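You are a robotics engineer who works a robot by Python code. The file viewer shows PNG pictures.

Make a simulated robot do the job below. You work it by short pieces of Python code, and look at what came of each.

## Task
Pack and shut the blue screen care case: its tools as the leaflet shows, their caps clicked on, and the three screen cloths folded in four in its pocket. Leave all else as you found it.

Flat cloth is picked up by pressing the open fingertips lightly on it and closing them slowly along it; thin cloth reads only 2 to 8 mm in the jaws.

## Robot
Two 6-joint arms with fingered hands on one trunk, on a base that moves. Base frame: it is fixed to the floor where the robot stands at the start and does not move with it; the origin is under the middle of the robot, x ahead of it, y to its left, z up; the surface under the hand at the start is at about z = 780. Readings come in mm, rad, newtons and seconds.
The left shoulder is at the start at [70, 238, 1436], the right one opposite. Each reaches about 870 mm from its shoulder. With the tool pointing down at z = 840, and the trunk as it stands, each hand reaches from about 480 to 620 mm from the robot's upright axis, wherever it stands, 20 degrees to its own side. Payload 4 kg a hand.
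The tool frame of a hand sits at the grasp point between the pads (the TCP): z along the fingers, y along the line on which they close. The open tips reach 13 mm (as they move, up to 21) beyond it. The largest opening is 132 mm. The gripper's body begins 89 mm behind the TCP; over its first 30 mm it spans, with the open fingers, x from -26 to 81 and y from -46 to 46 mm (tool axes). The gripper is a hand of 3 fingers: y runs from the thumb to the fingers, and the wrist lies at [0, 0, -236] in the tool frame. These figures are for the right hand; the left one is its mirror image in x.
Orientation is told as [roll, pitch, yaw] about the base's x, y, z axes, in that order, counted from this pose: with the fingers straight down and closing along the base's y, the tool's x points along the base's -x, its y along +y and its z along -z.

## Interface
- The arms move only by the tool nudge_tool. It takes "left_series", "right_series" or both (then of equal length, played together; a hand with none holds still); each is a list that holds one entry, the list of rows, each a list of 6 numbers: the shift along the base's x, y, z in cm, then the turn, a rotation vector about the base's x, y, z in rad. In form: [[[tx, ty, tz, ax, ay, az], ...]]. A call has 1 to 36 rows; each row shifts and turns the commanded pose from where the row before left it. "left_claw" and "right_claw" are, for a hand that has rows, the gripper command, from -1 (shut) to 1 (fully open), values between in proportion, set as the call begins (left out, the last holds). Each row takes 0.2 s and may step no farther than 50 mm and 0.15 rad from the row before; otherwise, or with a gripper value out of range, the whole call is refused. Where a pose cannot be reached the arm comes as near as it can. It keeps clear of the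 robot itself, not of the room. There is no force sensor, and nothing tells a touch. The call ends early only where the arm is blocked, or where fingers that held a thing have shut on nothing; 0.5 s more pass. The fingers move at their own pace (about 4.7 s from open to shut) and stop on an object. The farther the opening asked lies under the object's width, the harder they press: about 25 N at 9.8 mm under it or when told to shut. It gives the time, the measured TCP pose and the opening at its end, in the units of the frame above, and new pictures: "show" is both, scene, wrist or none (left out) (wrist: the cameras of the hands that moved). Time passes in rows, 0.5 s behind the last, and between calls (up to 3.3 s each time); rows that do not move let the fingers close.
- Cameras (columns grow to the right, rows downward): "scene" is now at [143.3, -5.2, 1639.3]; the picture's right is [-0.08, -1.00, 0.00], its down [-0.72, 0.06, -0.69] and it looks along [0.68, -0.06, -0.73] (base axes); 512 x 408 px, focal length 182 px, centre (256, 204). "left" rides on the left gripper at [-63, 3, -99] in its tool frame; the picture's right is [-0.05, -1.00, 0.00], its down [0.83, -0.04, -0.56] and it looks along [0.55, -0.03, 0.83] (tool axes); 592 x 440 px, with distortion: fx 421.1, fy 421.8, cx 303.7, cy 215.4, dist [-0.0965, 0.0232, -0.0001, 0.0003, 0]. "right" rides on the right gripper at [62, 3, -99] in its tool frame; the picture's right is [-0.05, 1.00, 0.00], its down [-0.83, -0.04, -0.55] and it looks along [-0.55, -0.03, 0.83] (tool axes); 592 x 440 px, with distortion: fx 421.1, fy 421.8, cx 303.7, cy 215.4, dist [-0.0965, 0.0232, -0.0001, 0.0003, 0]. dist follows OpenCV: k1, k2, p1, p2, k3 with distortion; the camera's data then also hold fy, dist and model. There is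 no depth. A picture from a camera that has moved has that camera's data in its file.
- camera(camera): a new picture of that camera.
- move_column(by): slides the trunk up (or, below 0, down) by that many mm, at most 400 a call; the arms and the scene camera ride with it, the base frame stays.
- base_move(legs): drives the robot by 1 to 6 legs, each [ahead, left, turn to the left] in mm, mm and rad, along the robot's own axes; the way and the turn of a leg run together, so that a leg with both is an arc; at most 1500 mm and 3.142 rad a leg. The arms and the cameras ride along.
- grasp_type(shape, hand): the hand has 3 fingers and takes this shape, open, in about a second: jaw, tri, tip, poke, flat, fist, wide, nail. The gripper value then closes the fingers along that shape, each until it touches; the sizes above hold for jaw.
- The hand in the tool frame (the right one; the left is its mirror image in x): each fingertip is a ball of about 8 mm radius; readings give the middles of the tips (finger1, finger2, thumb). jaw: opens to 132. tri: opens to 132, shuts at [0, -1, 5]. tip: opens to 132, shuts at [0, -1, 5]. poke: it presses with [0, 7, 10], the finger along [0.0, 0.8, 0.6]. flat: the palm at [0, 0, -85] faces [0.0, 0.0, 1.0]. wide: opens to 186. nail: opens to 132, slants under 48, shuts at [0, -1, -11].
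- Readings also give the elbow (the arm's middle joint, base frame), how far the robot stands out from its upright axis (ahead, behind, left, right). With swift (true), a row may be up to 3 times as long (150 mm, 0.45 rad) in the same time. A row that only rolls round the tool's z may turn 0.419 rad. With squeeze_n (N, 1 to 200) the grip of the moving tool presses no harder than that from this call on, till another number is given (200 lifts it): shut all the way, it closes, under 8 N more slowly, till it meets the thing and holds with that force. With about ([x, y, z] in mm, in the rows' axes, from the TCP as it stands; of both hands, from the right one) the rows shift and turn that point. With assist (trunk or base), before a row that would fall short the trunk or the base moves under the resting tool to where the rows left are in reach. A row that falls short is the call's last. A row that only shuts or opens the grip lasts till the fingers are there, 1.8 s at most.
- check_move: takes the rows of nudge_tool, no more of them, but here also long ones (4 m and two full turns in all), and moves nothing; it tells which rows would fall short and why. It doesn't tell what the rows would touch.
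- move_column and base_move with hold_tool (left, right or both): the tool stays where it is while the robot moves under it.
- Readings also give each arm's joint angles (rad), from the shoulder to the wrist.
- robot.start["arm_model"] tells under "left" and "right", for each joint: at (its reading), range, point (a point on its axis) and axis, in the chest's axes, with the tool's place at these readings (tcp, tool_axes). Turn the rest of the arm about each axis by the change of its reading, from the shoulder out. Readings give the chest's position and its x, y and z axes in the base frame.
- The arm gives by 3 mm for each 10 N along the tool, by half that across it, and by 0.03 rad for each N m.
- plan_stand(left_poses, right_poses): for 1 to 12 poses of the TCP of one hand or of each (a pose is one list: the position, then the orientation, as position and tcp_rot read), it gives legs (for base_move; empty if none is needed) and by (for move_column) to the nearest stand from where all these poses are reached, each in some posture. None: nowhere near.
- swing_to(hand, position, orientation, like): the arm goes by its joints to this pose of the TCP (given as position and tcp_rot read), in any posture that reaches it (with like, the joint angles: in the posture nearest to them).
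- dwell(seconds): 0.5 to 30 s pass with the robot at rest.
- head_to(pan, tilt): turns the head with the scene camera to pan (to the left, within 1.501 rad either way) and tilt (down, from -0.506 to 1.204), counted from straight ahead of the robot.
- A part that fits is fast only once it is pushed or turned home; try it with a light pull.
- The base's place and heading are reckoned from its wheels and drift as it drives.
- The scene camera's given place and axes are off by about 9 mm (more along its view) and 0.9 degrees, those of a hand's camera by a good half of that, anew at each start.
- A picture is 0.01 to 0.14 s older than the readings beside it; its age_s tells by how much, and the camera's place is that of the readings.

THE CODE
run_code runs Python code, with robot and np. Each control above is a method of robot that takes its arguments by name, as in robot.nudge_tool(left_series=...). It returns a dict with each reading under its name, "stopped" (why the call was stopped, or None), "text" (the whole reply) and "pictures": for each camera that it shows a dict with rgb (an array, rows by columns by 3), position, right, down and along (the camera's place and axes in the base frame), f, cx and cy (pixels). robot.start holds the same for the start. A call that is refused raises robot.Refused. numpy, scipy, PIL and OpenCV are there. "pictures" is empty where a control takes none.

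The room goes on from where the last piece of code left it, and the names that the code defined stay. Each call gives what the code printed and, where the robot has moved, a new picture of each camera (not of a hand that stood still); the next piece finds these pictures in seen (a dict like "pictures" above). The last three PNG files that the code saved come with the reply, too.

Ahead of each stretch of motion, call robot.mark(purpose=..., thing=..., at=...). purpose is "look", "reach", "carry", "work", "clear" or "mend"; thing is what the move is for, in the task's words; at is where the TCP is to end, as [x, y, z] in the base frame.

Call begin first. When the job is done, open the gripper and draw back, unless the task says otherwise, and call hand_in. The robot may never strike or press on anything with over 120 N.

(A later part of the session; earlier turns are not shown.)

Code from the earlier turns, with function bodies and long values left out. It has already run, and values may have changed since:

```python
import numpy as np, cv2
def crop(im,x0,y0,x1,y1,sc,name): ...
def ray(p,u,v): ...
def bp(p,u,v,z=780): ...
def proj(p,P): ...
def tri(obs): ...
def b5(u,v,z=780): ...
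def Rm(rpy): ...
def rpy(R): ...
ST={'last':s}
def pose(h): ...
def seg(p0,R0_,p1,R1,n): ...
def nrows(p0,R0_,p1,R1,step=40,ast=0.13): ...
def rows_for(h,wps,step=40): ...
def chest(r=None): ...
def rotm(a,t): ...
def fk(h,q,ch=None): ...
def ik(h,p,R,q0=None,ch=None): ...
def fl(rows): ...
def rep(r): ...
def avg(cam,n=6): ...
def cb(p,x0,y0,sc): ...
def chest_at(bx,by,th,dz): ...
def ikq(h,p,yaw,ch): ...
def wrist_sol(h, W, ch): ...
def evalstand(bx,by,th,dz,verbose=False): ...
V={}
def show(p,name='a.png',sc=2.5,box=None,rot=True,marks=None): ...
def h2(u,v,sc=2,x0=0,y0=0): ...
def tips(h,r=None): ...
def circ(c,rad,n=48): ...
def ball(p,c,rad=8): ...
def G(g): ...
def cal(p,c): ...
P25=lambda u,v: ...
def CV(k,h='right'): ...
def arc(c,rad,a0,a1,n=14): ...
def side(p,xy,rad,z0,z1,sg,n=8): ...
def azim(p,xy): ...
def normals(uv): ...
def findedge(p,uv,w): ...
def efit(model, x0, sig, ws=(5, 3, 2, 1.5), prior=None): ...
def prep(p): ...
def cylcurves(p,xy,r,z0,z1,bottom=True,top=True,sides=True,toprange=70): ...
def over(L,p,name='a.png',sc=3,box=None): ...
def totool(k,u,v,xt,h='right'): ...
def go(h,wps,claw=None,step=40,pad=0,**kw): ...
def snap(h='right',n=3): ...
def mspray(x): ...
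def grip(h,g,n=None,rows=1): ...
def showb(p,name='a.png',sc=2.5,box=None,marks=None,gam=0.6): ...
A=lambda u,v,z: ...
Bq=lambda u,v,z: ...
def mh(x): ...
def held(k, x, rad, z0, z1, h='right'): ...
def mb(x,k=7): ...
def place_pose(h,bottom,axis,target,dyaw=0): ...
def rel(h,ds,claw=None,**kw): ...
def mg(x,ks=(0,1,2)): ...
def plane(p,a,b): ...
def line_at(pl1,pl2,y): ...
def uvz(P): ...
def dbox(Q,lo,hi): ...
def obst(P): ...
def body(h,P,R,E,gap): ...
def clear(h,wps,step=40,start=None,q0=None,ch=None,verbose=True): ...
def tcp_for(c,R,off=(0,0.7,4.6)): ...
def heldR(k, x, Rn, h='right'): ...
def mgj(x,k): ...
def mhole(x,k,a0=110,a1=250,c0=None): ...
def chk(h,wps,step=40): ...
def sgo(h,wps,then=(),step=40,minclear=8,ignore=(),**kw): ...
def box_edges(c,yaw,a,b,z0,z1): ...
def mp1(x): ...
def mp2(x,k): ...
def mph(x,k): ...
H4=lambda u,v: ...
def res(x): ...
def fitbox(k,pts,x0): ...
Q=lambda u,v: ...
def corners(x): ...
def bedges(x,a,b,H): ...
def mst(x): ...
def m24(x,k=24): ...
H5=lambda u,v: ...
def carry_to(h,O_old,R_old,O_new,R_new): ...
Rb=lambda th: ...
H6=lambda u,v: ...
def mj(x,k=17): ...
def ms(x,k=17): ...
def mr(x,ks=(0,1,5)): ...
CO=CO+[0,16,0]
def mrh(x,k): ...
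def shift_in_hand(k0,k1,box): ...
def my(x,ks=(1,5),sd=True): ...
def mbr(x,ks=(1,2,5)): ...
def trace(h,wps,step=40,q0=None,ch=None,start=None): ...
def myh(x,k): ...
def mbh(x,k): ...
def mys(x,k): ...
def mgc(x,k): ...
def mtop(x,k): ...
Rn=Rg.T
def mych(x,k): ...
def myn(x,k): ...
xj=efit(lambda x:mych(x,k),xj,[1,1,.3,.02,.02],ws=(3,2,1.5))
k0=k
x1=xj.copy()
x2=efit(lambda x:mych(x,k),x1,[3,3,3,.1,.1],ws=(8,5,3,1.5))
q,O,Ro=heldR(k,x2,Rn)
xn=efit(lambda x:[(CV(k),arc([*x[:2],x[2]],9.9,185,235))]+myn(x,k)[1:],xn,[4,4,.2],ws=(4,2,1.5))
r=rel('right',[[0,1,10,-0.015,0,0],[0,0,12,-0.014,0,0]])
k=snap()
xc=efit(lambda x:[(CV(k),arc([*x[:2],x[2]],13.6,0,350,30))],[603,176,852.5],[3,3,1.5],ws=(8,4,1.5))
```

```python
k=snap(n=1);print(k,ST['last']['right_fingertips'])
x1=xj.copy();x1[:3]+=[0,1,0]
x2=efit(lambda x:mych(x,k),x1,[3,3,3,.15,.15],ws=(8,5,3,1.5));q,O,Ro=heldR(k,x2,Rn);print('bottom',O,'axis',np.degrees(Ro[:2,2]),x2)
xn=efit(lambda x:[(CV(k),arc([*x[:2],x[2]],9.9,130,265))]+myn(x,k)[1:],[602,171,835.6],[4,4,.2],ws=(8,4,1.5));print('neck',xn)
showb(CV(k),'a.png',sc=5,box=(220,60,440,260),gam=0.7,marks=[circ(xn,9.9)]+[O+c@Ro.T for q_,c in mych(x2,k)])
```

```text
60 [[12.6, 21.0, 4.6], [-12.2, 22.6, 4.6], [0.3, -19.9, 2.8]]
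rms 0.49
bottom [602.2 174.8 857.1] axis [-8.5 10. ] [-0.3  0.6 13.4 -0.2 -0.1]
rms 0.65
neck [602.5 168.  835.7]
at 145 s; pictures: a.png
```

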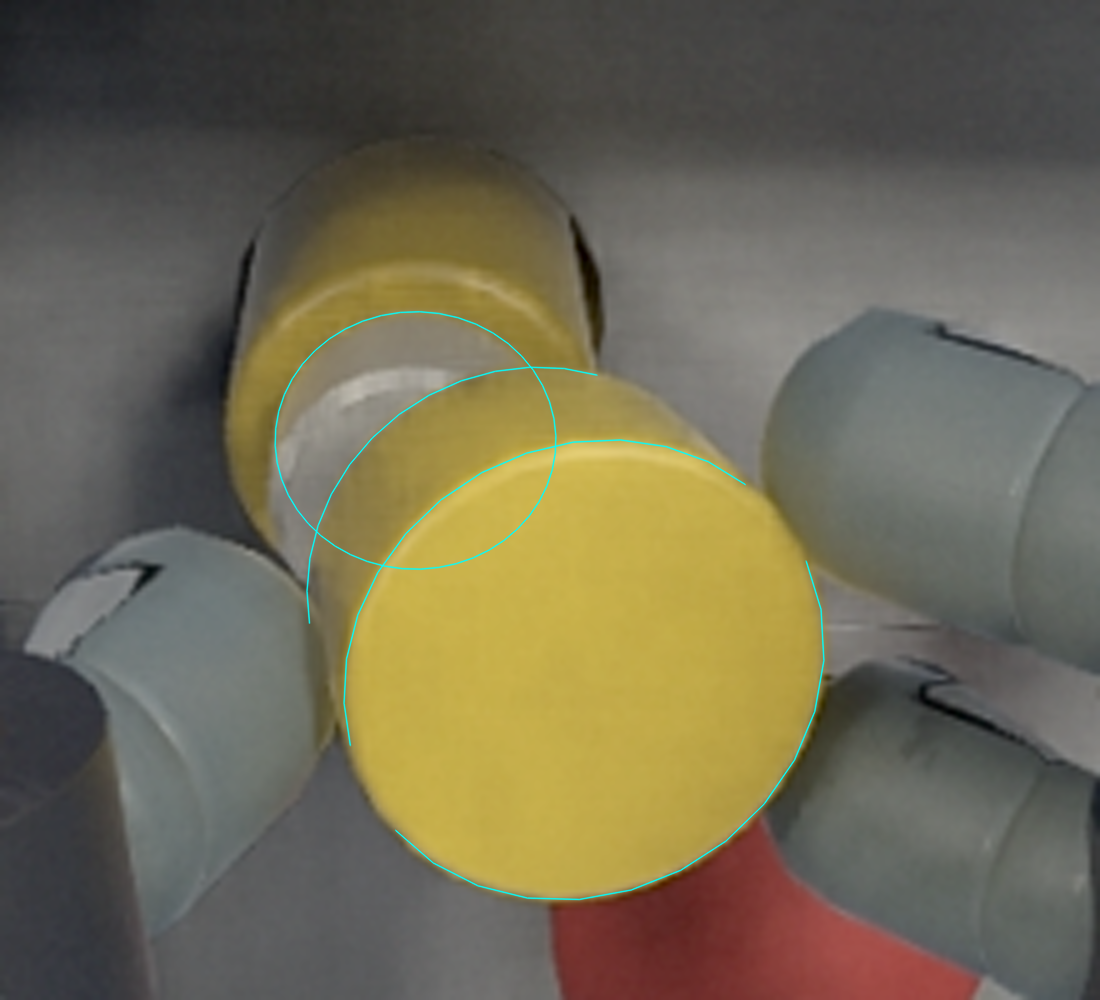

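```python
r=grip('right',-1,6)
k=snap();print(k)
x2=efit(lambda x:mych(x,k),x2,[3,3,3,.15,.15],ws=(8,5,3,1.5));q,O,Ro=heldR(k,x2,Rn);print('bottom',O,'axis',np.degrees(Ro[:2,2]),x2)
showb(CV(k),'a.png',sc=5,box=(220,60,440,260),gam=0.7,marks=[circ(xn,9.9)]+[O+c@Ro.T for q_,c in mych(x2,k)])
```

```text
left [267.6, 781.8, 1116.8] [-0.002, 0.002, 0.557] gap 131.8 | right [602.6, 174.0, 870.7] [-0.002, 0.002, 0.023] gap 23.0 | t 146.7 stopped None
[[11.7, 18.8, 4.8], [-12.6, 16.9, 5.4], [0.9, -18.9, 3.3]]
61
rms 0.41
bottom [602.8 174.4 857. ] axis [-7.5  5.4] [-0.2  0.5 13.7 -0.1 -0.1]
at 147 s; pictures: scene, right, a.png
```

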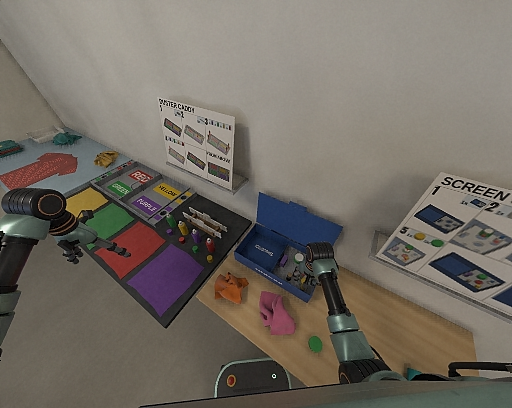

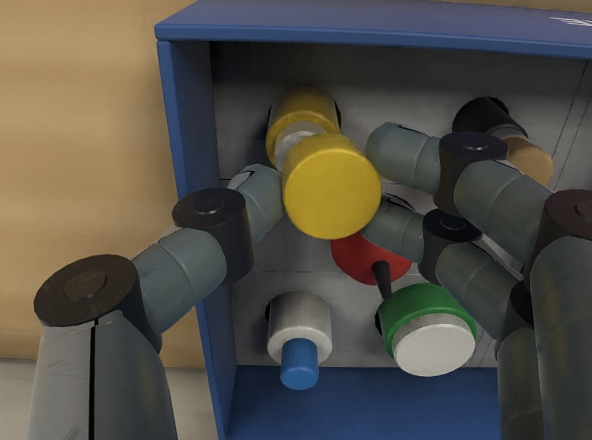

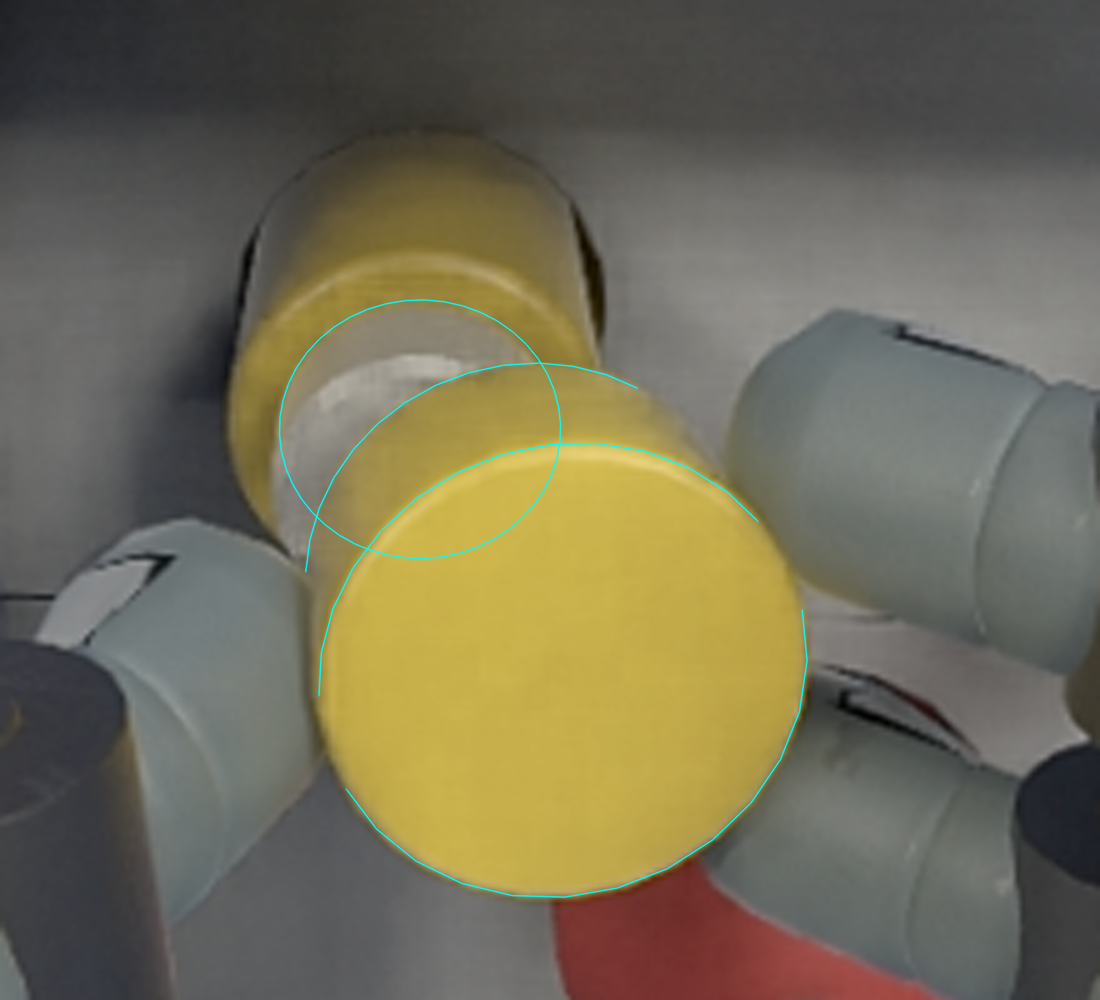

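```python
CO=CO+[0,-7,0]
ax=Ro[:,2].copy();ax[1]*=0.7;ax/=np.linalg.norm(ax)
pt,Rt=place_pose('right',O,ax,[602.5,168,848],dyaw=0.45);print(pt,rpy(Rt))
r=sgo('right',[(pt+[0,0,5],Rt,16),(pt,None,8)],then=[(pt-[0,0,7],None)],ignore=('case',),pad=1)
k=snap();print(k,r['right_fingertips'])
x2=efit(lambda x:mych(x,k),x2,[1,1,1,.04,.04],ws=(3,2,1.5))
q,O,Ro=heldR(k,x2,Rn);print('bottom',O,'axis',np.degrees(Ro[:2,2]))
xn=efit(lambda x:[(CV(k),arc([*x[:2],x[2]],9.9,150,260))]+myn(x,k)[1:],xn,[4,4,.2],ws=(3,2,1.5));print('neck',xn)
showb(CV(k),sc=5,box=(220,60,440,260),marks=[circ(xn,9.9)]+[O+c@Ro.T for q_,c in mych(x2,k)],gam=0.7)
```

```text
[604.5 167.5 861.5] [0.1 0.1 0.5]
rows 6 ikerr 0.0 q [0.12, 0.08, 0.0, 1.44, 0.15, -1.68, -1.49] near {}
left [267.6, 781.6, 1116.9] [-0.002, 0.002, 0.557] gap 131.8 | right [605.1, 167.5, 861.3] [0.072, 0.134, 0.471] gap 21.1 | t 148.3 stopped None
62 [[11.7, 18.8, 4.8], [-12.6, 16.9, 5.4], [0.9, -18.9, 3.3]]
rms 0.46
bottom [603.  168.3 847.5] axis [-0.8  2.3]
rms 0.49
neck [602.6 167.9 835.6]
at 148 s; pictures: scene, right, a.png
```

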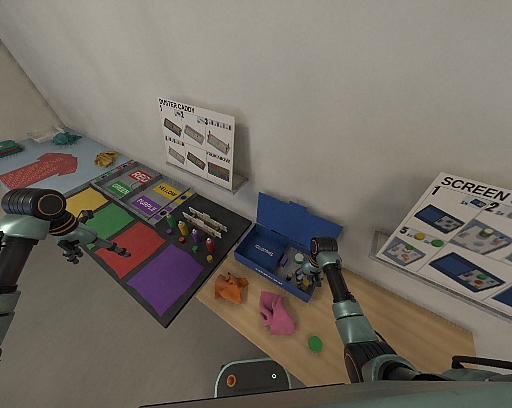

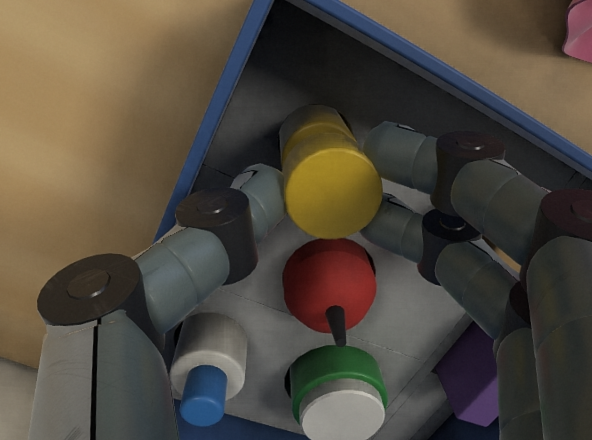

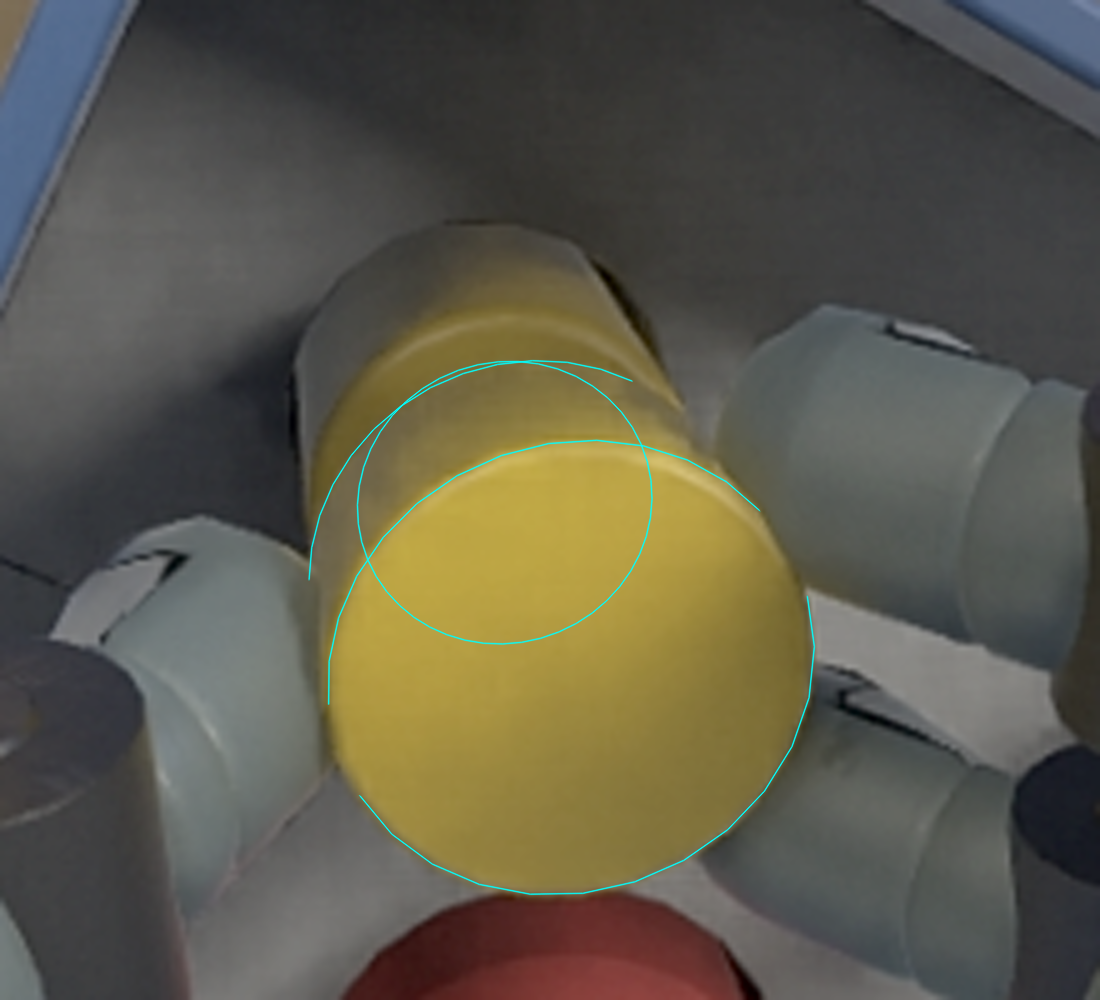

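```python
r=rel('right',[[-0.4,-0.4,-2],[0,0,-2.5],[0,0,-2]])
r=grip('right',G(37))
k=snap(n=1);k=snap();print(k)
xc=efit(lambda x:[(CV(k),arc([*x[:2],x[2]],13.6,0,350,30))],[602.6,168,852.5],[3,3,2.5],ws=(8,4,1.5));print('cap top',xc)
showb(CV(k),'b.png',sc=5,box=(220,60,440,260),gam=0.7,marks=[circ(xc,13.6)])
```

```text
left [267.8, 781.7, 1116.9] [-0.002, 0.002, 0.557] gap 131.8 | right [604.1, 167.5, 854.9] [0.072, 0.134, 0.471] gap 20.5 | t 149.2 stopped None
left [267.6, 782.0, 1116.7] [-0.003, 0.002, 0.557] gap 131.8 | right [604.1, 168.2, 855.3] [0.072, 0.133, 0.471] gap 36.2 | t 150.5 stopped None
[[12.8, 26.1, 4.4], [-12.4, 26.4, 4.6], [0.3, -25.8, 4.8]]
64
rms 0.42
cap top [602.3 168.4 852.8]
at 151 s; pictures: scene, right, b.png
```

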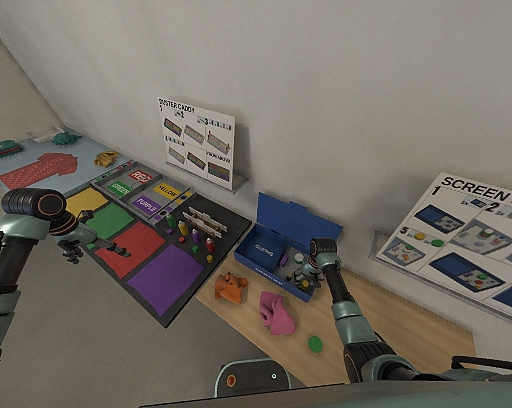

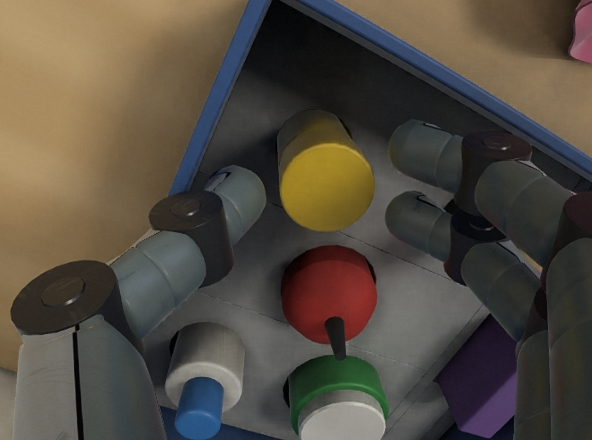

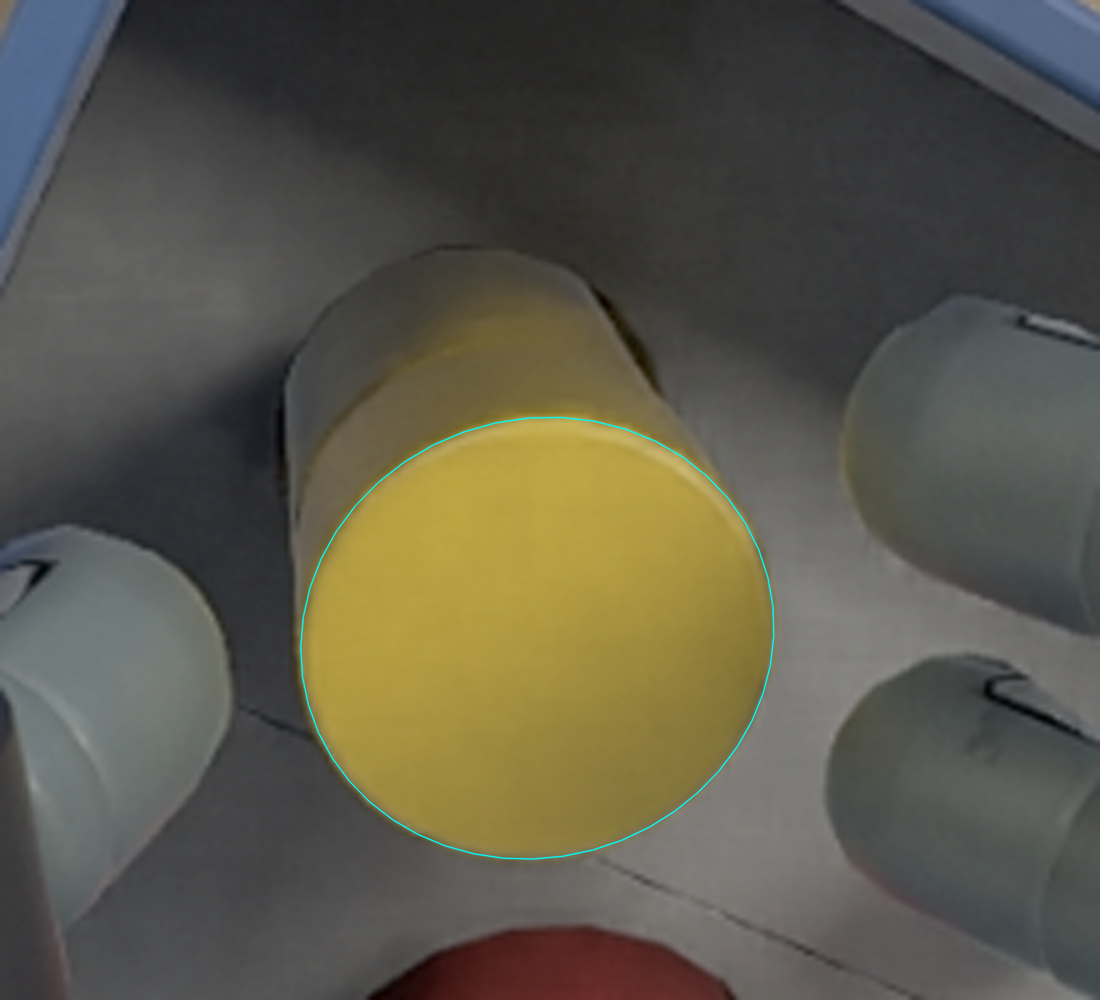

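```python
robot.mark(purpose='work',thing='yellow cap',at=[606,171,865])
Rg=Rm([0,0,0.47]);pc=np.array([602.4,168.2,852.5])-Rg@[6,-0.5,13]
P,R=pose('right')
r=sgo('right',[(P+[0,0,17],None,17),(pc+[0,0,9],Rg,10)],ignore=('case',))
r=grip('right',-1,200)
k0=snap();print(tips('right'),pc)
P,R=pose('right');d=pc-P
r=rel('right',[[d[0],d[1],-5],[0,0,-3],[0,0,-3],[0,0,-3],[0,0,-3],[0,0,0]])
print('cmd',P[2]-17,r['right_fingertips']);k=snap()
showb(CV(k),'b.png',sc=5,box=(220,60,440,260),gam=0.7)
```

```text
rows 3 ikerr 0.0 q [0.03, 0.03, 0.0, 1.61, 0.03, -1.65, -1.48] near {}
left [267.5, 781.8, 1116.8] [-0.002, 0.002, 0.557] gap 131.8 | right [608.1, 170.3, 874.1] [-0.004, -0.002, 0.473] gap 37.1 | t 151.7 stopped None
left [267.7, 781.7, 1116.8] [-0.002, 0.002, 0.557] gap 131.8 | right [608.2, 170.2, 874.4] [-0.002, -0.002, 0.473] gap 0.0 | t 153.6 stopped None
[[11.9, 2.3, 3.9], [-11.9, 2.5, 3.6], [0.0, -1.4, 1.7]]
[[596.6 166.8 870.5]
 [617.7 177.8 870.8]
 [608.8 169.  872.7]] [607.5 171.4 865.5]
left [266.3, 782.0, 1116.7] [-0.003, 0.0, 0.557] gap 131.8 | right [607.6, 173.6, 864.2] [-0.002, -0.005, 0.473] gap 0.0 | t 154.9 stopped None
cmd 857.4 [[12.2, 1.5, 2.6], [-13.1, 2.3, 3.2], [-0.3, -0.7, -0.1]]
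at 155 s; pictures: scene, right, b.png
```

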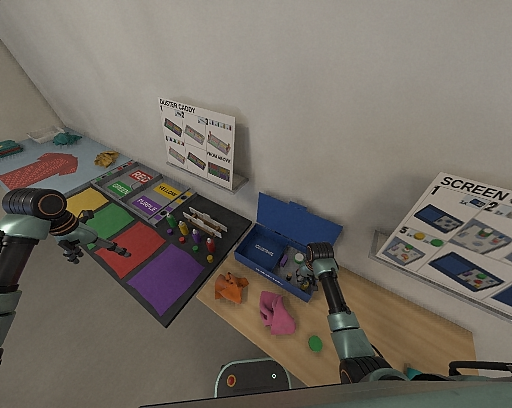

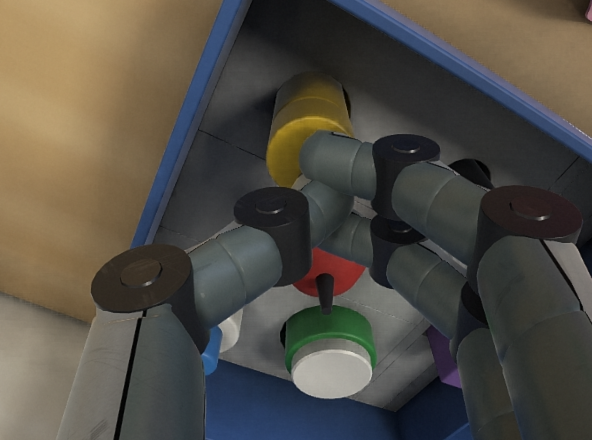

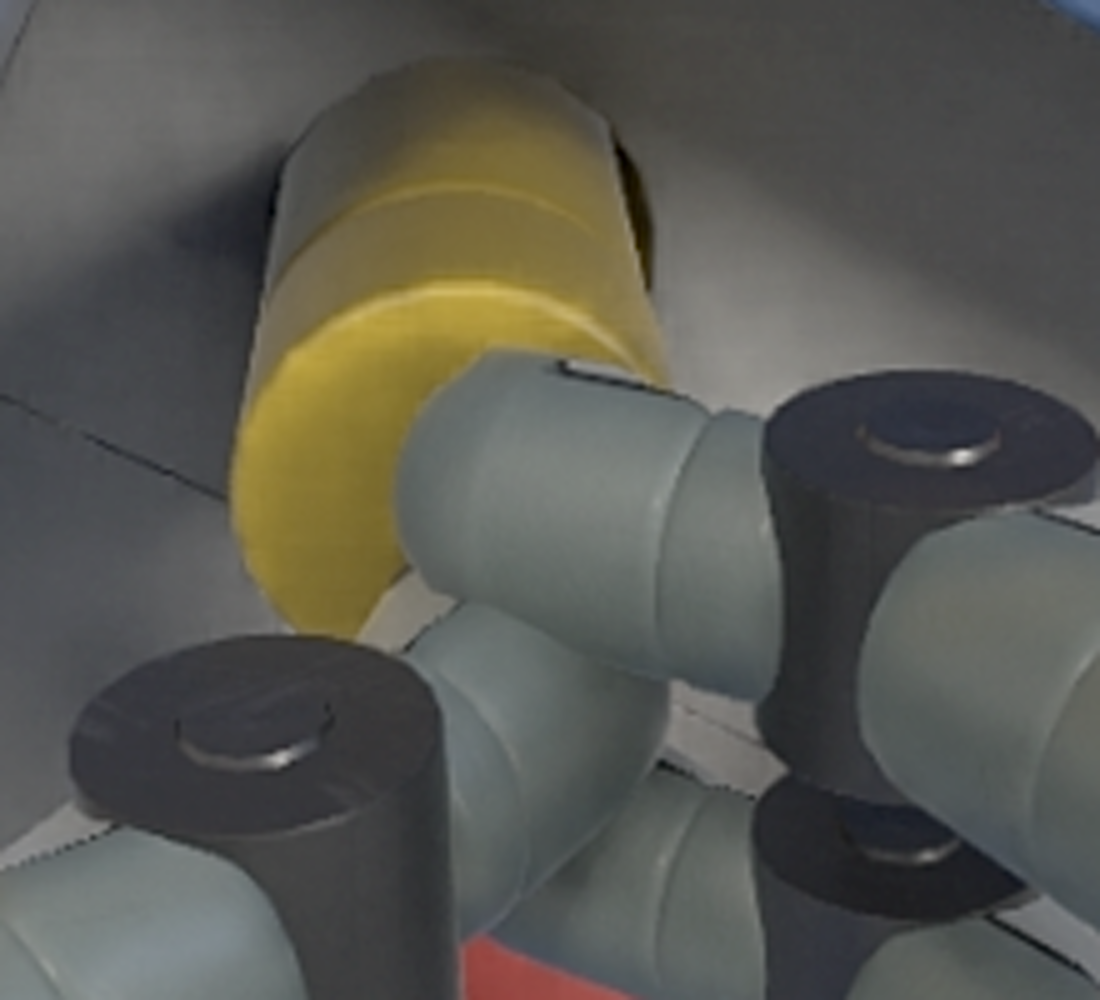

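```python
k1=k
r=rel('right',[[0,-1,-3],[0,0,-3],[0,0,-3],[0,0,0]])
print('cmd 848.4',r['right_fingertips']);k=snap();print(V[k]['position']-V[k1]['position'])
showb(CV(k),'a.png',sc=5,box=(220,60,440,260),gam=0.7)
r=rel('right',[[0,0,8],[0,0,8],[-2,-1,8]],claw=G(35))
k=snap();print(k,r['right_fingertips'])
xc=efit(lambda x:[(CV(k),arc([*x[:2],x[2]],13.6,0,350,30))],[602.6,168,852.],[3,3,2.5],ws=(8,4,1.5));print('cap top',xc)
showb(CV(k),'b.png',sc=5,box=(220,60,440,260),gam=0.7,marks=[circ(xc,13.6)])
```

```text
left [264.4, 781.7, 1117.1] [-0.004, -0.002, 0.557] gap 131.8 | right [608.0, 173.3, 862.6] [-0.002, -0.007, 0.473] gap 0.0 | t 155.8 stopped None
cmd 848.4 [[12.2, 1.5, 2.6], [-13.1, 2.3, 3.2], [-0.3, 0.0, 0.6]]
[ 0.2 -0.4 -1.9]
left [267.7, 781.8, 1117.0] [-0.002, 0.002, 0.557] gap 131.8 | right [604.9, 169.3, 872.3] [-0.002, -0.002, 0.473] gap 35.5 | t 157.0 stopped None
68 [[12.3, 26.3, 6.0], [-11.9, 25.3, 5.1], [0.1, -27.3, 3.3]]
rms 0.4
cap top [603.5 168.1 851.8]
at 157 s; pictures: scene, right, a.png, b.png
```

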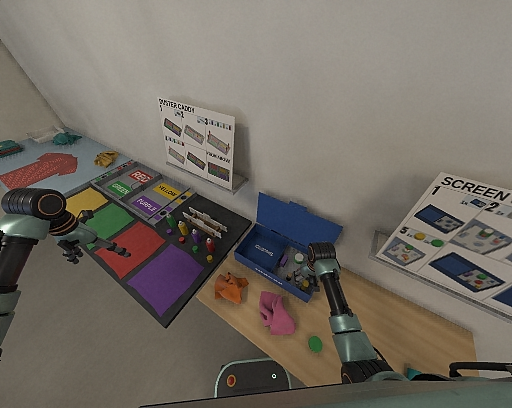

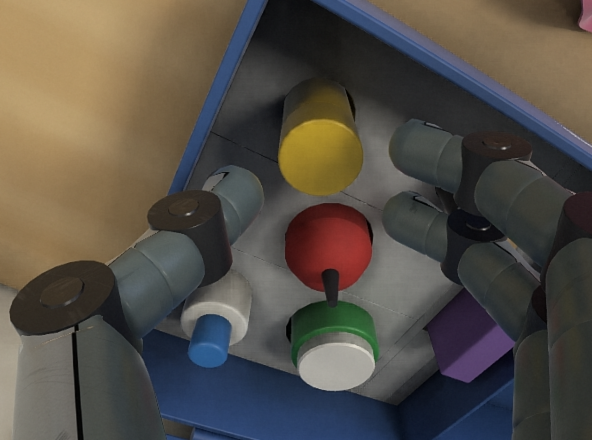

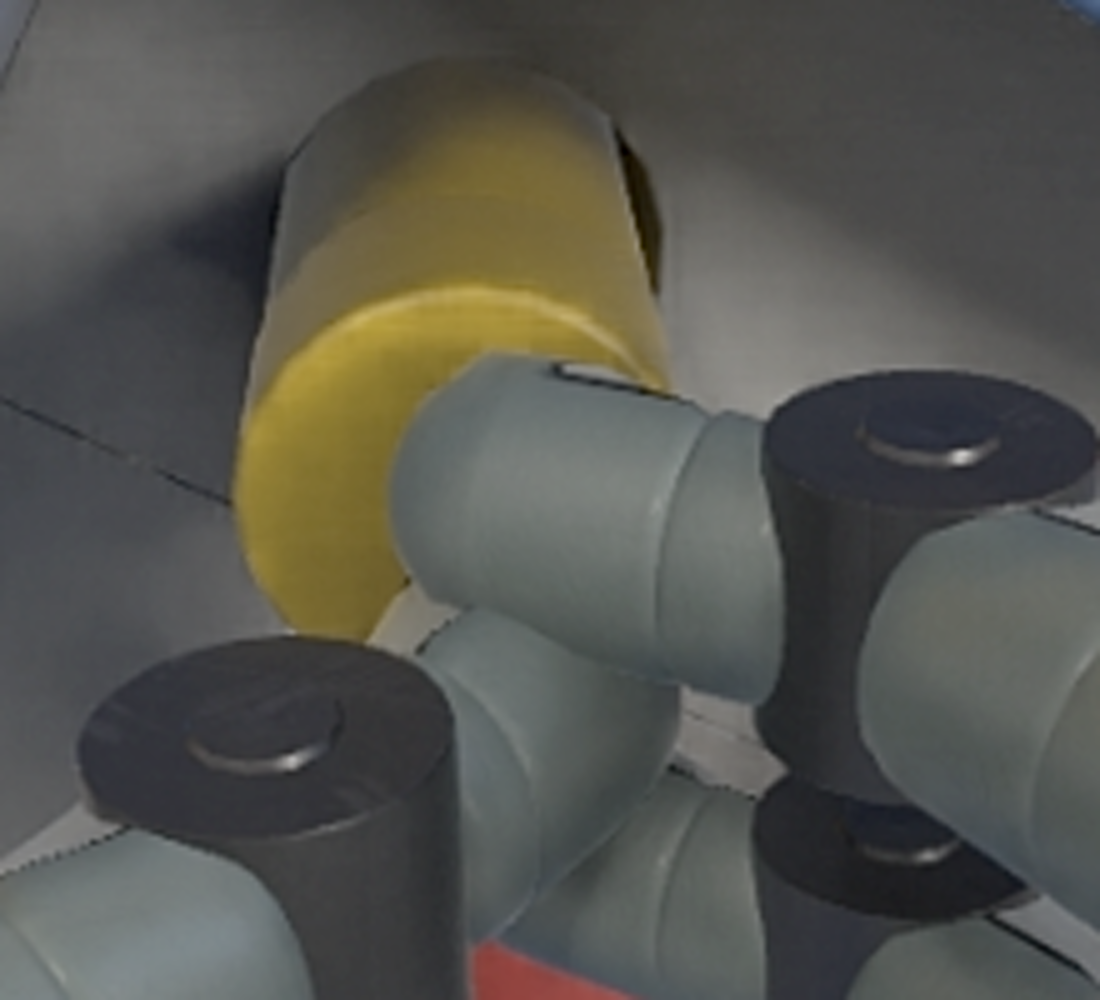

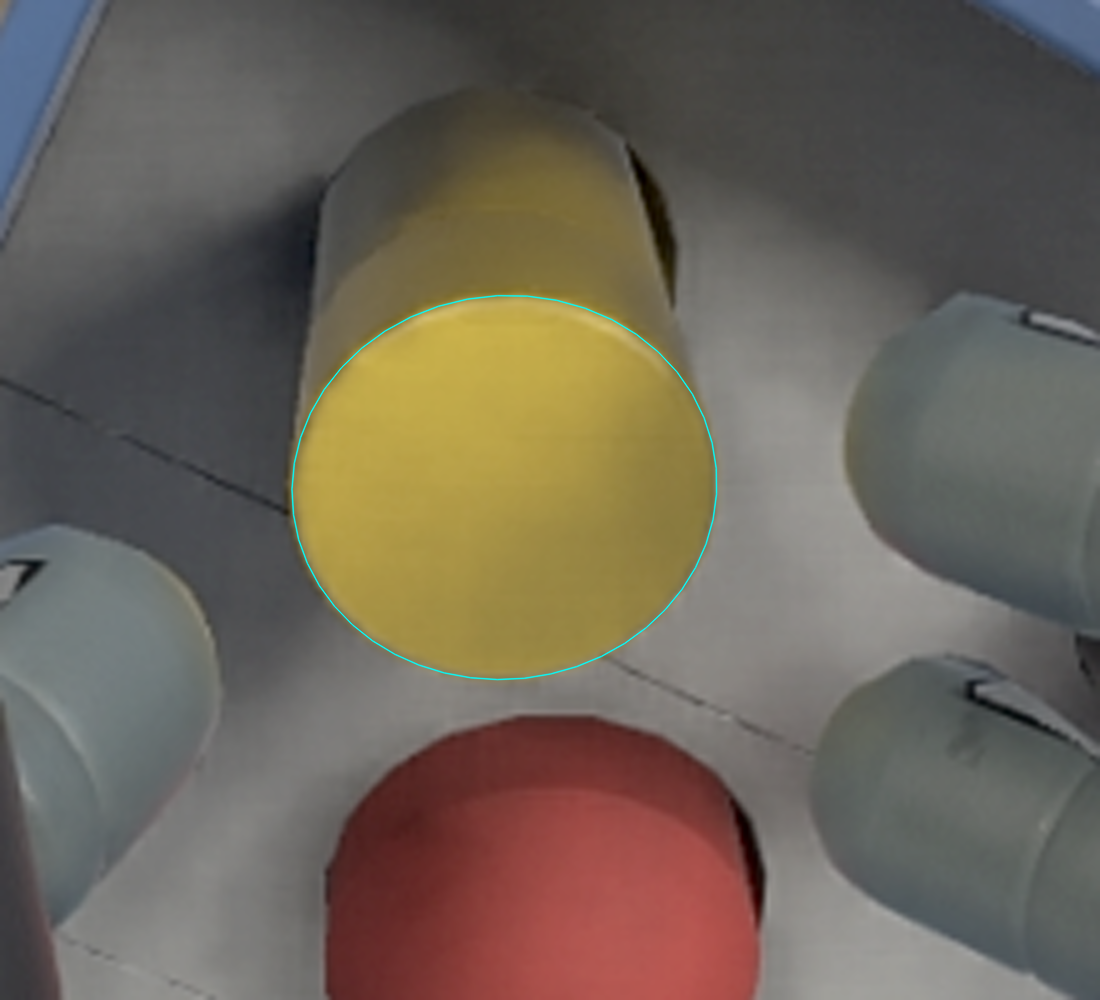

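```python
pg=tcp_for([xc[0],xc[1],848.8],Rg,(0,1.3,4.8))
r=sgo('right',[(pg+[0,0,8],Rg,11),(pg,None,8)],ignore=('case',))
r=grip('right',-1,6);k0=snap()
r=rel('right',[[0,0,3],[0,0,3]]);k=snap()
showb(CV(k0),'a.png',sc=4,box=(220,60,440,260),gam=0.7);showb(CV(k),'b.png',sc=4,box=(220,60,440,260),gam=0.7)
```

```text
rows 2 ikerr 0.0 q [0.02, 0.03, 0.0, 1.56, 0.03, -1.58, -1.48] near {}
left [267.7, 782.1, 1116.9] [-0.002, 0.002, 0.557] gap 131.8 | right [604.8, 167.6, 853.9] [-0.002, 0.0, 0.475] gap 34.9 | t 157.8 stopped None
left [267.7, 781.7, 1116.9] [-0.002, 0.002, 0.557] gap 131.8 | right [604.5, 167.2, 853.4] [-0.002, -0.002, 0.473] gap 21.8 | t 159.1 stopped None
[[12.5, 18.2, 4.7], [-12.4, 16.9, 5.1], [0.6, -20.4, 3.7]]
left [267.7, 781.7, 1116.9] [-0.002, 0.002, 0.557] gap 131.8 | right [604.4, 166.8, 859.4] [-0.002, -0.002, 0.473] gap 21.4 | t 159.9 stopped None
at 160 s; pictures: scene, right, a.png, b.png
```

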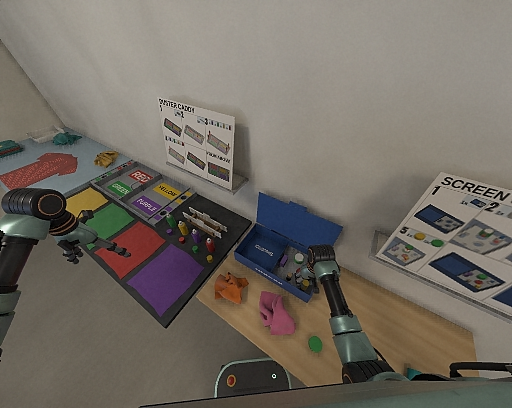

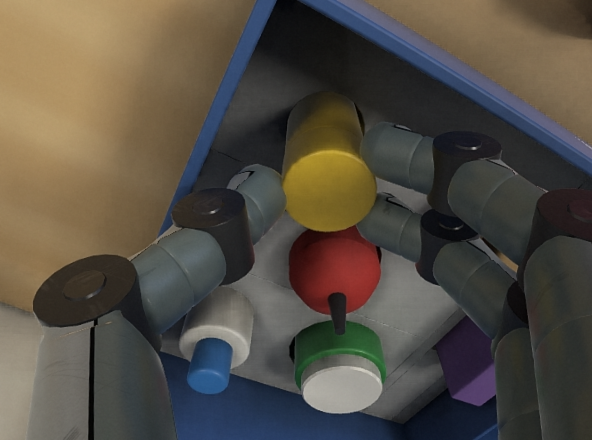

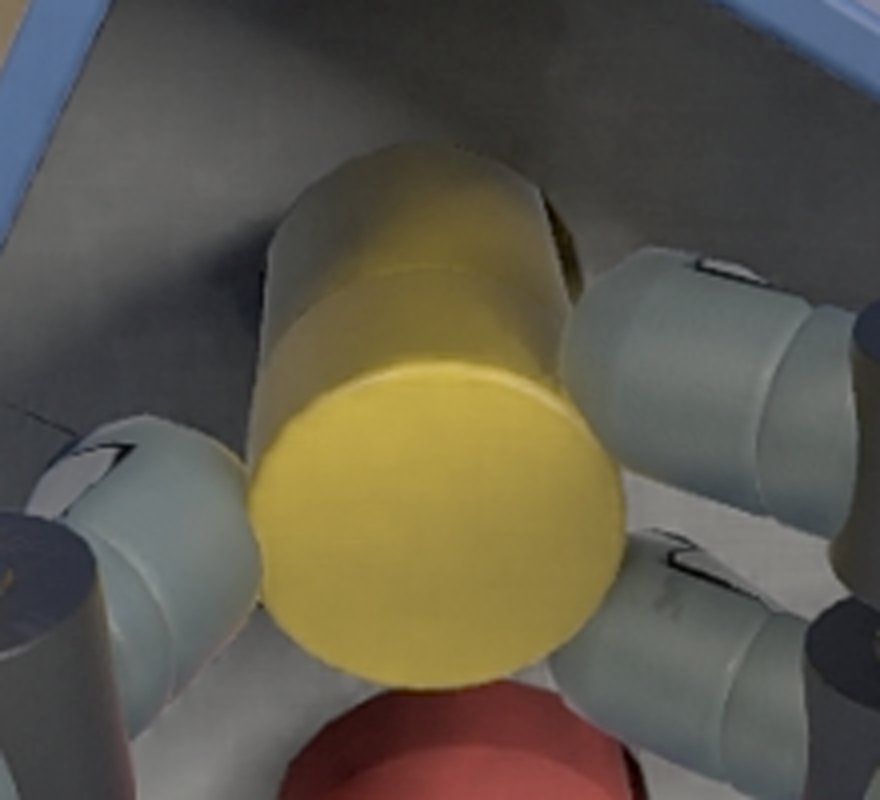

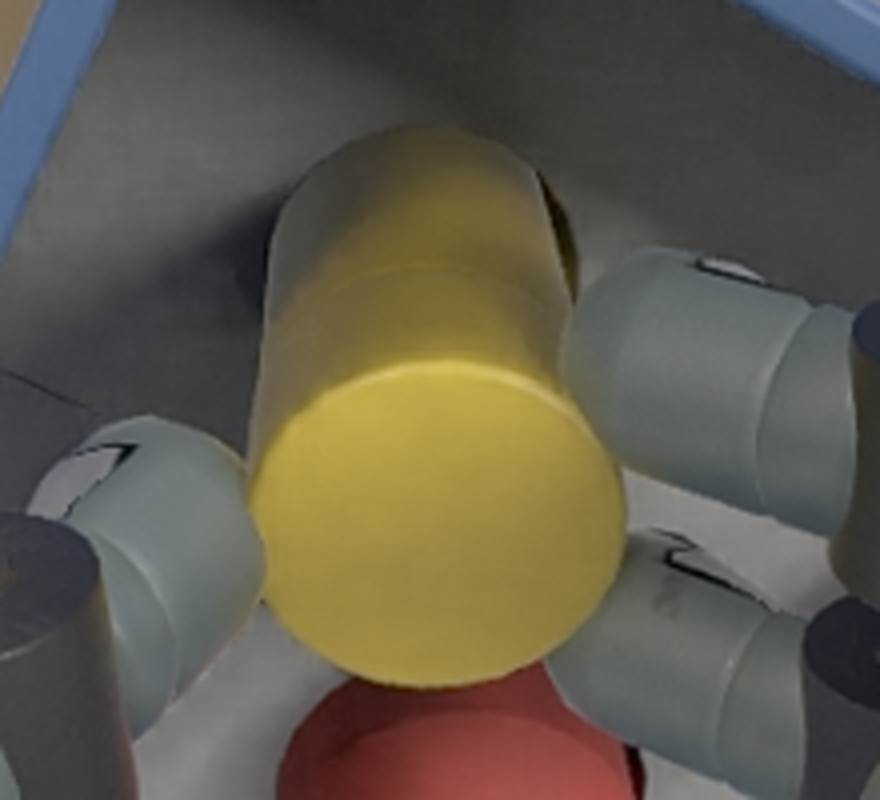

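```python
r=rel('right',[[0,0,-3],[0,0,-2.5]])
robot.mark(purpose='clear',thing='yellow cap',at=[600,165,890])
r=grip('right',G(35))
Rg=Rm([0,0,0.2]);pg=tcp_for([430,63,789.5],Rg,(0,0.7,4.8))
P,R=pose('right')
r=sgo('right',[(P+[0,0,28],None,15)],ignore=('case',))
robot.mark(purpose='reach',thing='green cap',at=pg.tolist())
r=sgo('right',[([520,115,890],[0,0,0.35],42),(pg+[-8,-2,62],Rg,35)],then=[(pg,None)],ignore=('case',),claw=G(64),pad=1)
k=snap();print(k)
xgc2=efit(lambda x:mgc(x,k),[430,63,24.2,779.8,793.3],[6,6,.3,.3,.5],ws=(14,7,3,1.5));print('green cap',xgc2)
over(mgc(xgc2,k),CV(k),'a.png',sc=2.5)
```

```text
left [267.7, 781.7, 1116.9] [-0.002, 0.002, 0.557] gap 131.8 | right [604.0, 166.8, 854.1] [-0.002, 0.0, 0.473] gap 21.1 | t 160.5 stopped None
left [267.6, 781.9, 1116.8] [-0.002, 0.002, 0.557] gap 131.8 | right [604.0, 167.3, 854.5] [-0.002, -0.002, 0.473] gap 33.6 | t 161.8 stopped None
[[12.1, 24.9, 5.6], [-12.2, 24.5, 4.8], [0.0, -25.5, 4.4]]
rows 2 ikerr 0.0 q [0.02, 0.03, 0.0, 1.66, 0.03, -1.67, -1.48] near {}
left [267.7, 781.8, 1116.8] [-0.002, 0.002, 0.557] gap 131.8 | right [604.4, 167.2, 882.0] [-0.002, -0.002, 0.473] gap 35.8 | t 162.8 stopped None
rows 9 ikerr 0.0 q [-0.56, 0.03, 0.0, 1.84, 0.03, -1.28, -1.2] near {}
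left [267.5, 781.7, 1116.9] [-0.004, 0.002, 0.557] gap 131.8 | right [421.8, 60.3, 856.9] [0.0, 0.0, 0.199] gap 63.4 | t 164.8 stopped None
71
rms 0.42
green cap [431.3  65.3  24.2 779.7 793.6]
at 165 s; pictures: scene, right, a.png
```

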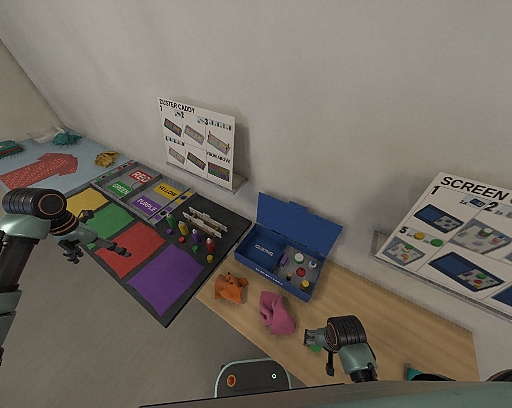

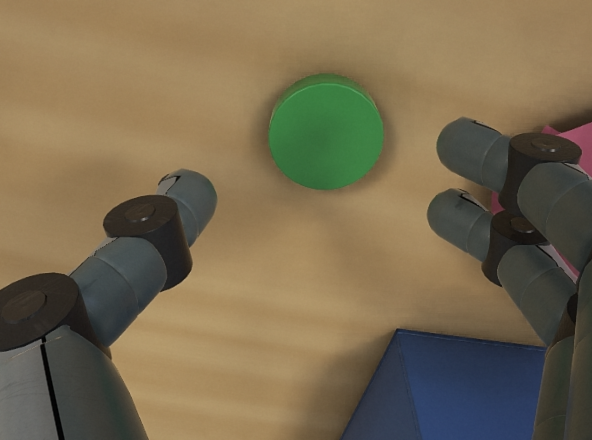

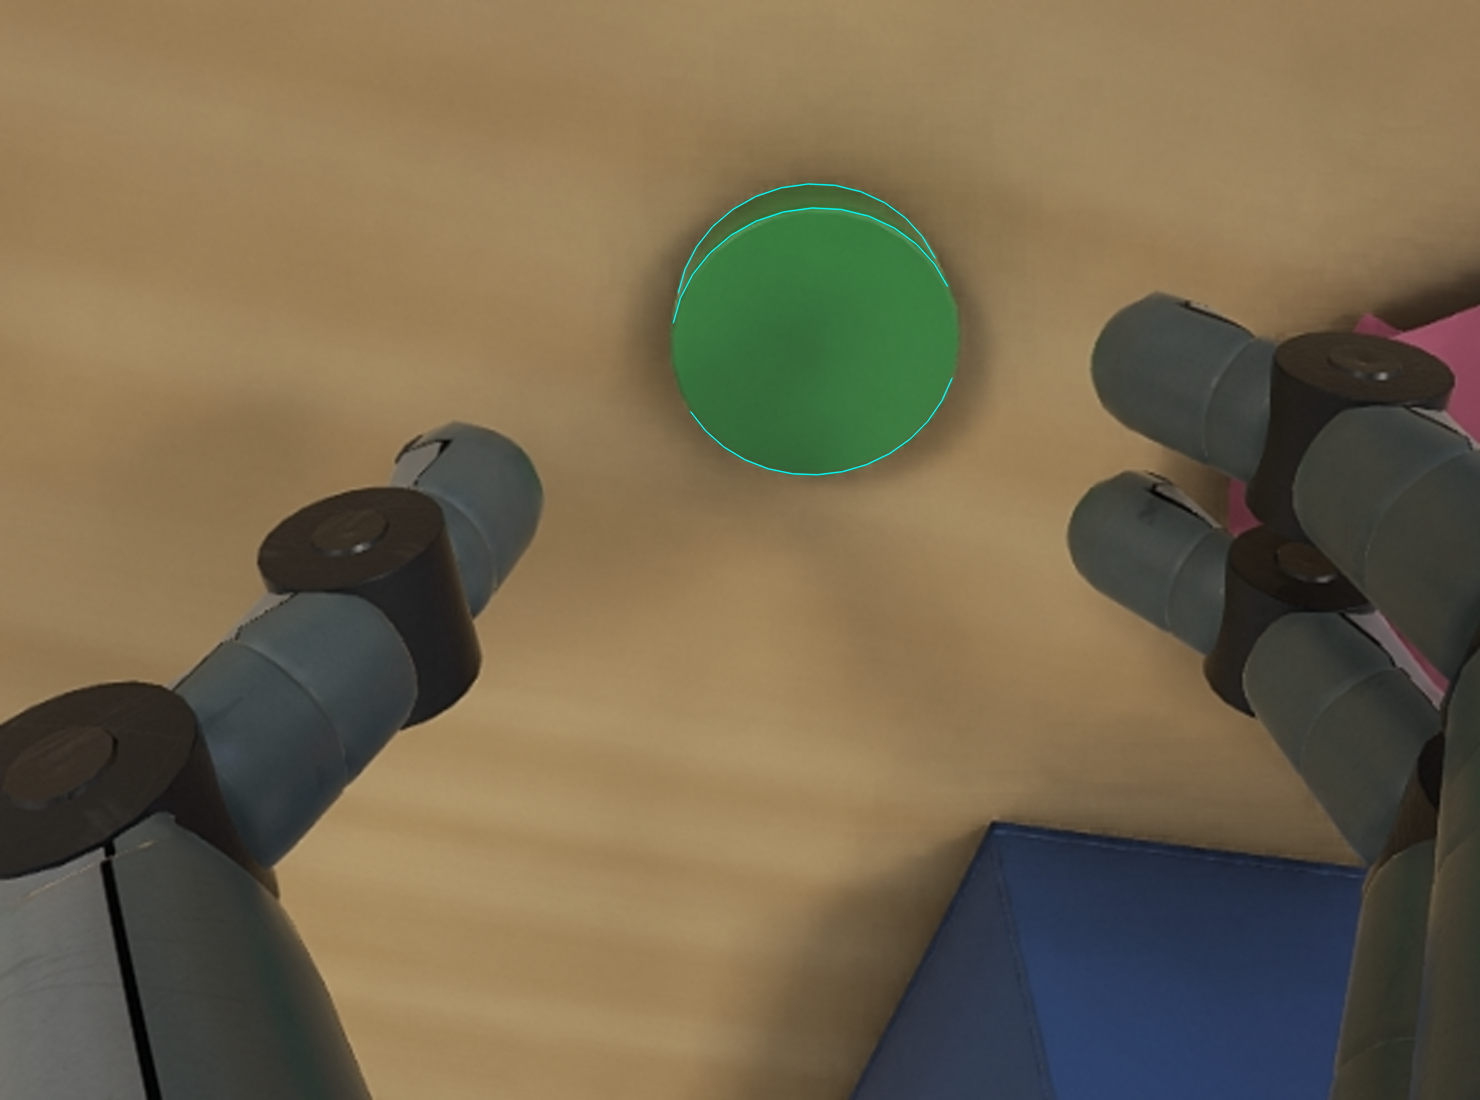

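```python
pg=tcp_for([xgc2[0],xgc2[1],789.6],Rg,(0,0.7,4.8))
r=sgo('right',[(pg+[-1,0,20],Rg,24),(pg,None,10)],pad=1)
r=grip('right',-1,10)
k=snap();print(k);show(CV(k),'b.png',sc=2)
Pg,Rg=pose('right');Rn=Rg.T;x0y=np.r_[Rg.T@(np.array([xgc2[0],xgc2[1],779.7])-Pg),0,0]
assert 38<r['right_finger_gap']<50
robot.mark(purpose='carry',thing='green cap',at=[717,228,846])
r=sgo('right',[(Pg+[0,0,15],None,20),([470,85,875],None,35),([560,150,898],[0,0,0.35],45),([690,215,892],[0,0,0.48],45),([714,227,882],None,25)],then=[([717,228,845],None)],ignore=('case',),pad=1,minclear=5)
k=snap();print(k,r['right_fingertips'])
def mgch(x,k):
    q,O,Ro=heldR(k,x,Rn);a=azim(q,[0,0])
    return [(q,arc([0,0,0],24.2,a+125,a+245)),(q,arc([0,0,13.9],24.2,a-75,a+75)),(q,arc([0,0,13.9],24.2,a+115,a+250))]
xj=efit(lambda x:mgch(x,k),x0y,[2,2,.7,.03,.03])
q,O,Ro=heldR(k,xj,Rn);print(xj-x0y,'bottom',O,'axis',np.degrees(Ro[:2,2]))
def mjn(x,k):
    p=CV(k);a=azim(p,x[:2]);return [(p,arc([*x[:2],x[2]],20.3,a+120,a+240)),(p,side(p,x[:2],23.9,814,826,1)),(p,side(p,x[:2],23.9,814,826,-1))]
xn=efit(lambda x:mjn(x,k),[717.3,227.5,830],[4,4,.2],ws=(8,4,1.5));print('neck',xn)
showb(CV(k),sc=4,box=(190,30,490,290),marks=[circ(xn,20.3)]+[O+c@Ro.T for q_,c in mgch(xj,k)],gam=0.7)
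```

```text
rows 5 ikerr 0.0 q [-0.55, 0.03, 0.0, 1.84, 0.02, -1.29, -1.21] near {}
left [267.6, 781.7, 1116.8] [-0.002, 0.002, 0.557] gap 131.8 | right [431.6, 64.4, 794.8] [0.0, 0.002, 0.199] gap 63.7 | t 166.3 stopped None
left [267.7, 781.6, 1116.9] [-0.002, 0.002, 0.557] gap 131.8 | right [431.5, 64.0, 794.6] [0.0, 0.002, 0.199] gap 42.9 | t 168.0 stopped None
[[11.8, 29.0, 5.5], [-11.9, 29.3, 5.1], [-0.4, -30.4, 3.5]]
72
rows 14 ikerr 0.0 q [0.49, 0.04, 0.0, 0.9, 0.03, -1.39, -1.52] near {'lid': (20, 13, 8), 'case': (25, 13, 6)}
left [267.8, 781.9, 1116.8] [-0.002, 0.002, 0.557] gap 131.8 | right [714.1, 227.5, 881.6] [0.002, 0.002, 0.478] gap 42.6 | t 171.1 stopped None
73 [[11.8, 29.0, 5.5], [-11.9, 29.3, 5.1], [-0.4, -30.4, 3.5]]
rms 0.85
[ 0.2  0.2 -0.9  0.   0. ] bottom [713.3 228.8 867.6] axis [ 2.8 -1.3]
rms 1.25
neck [718.6 227.1 829.9]
at 171 s; pictures: scene, right, b.png, a.png
```

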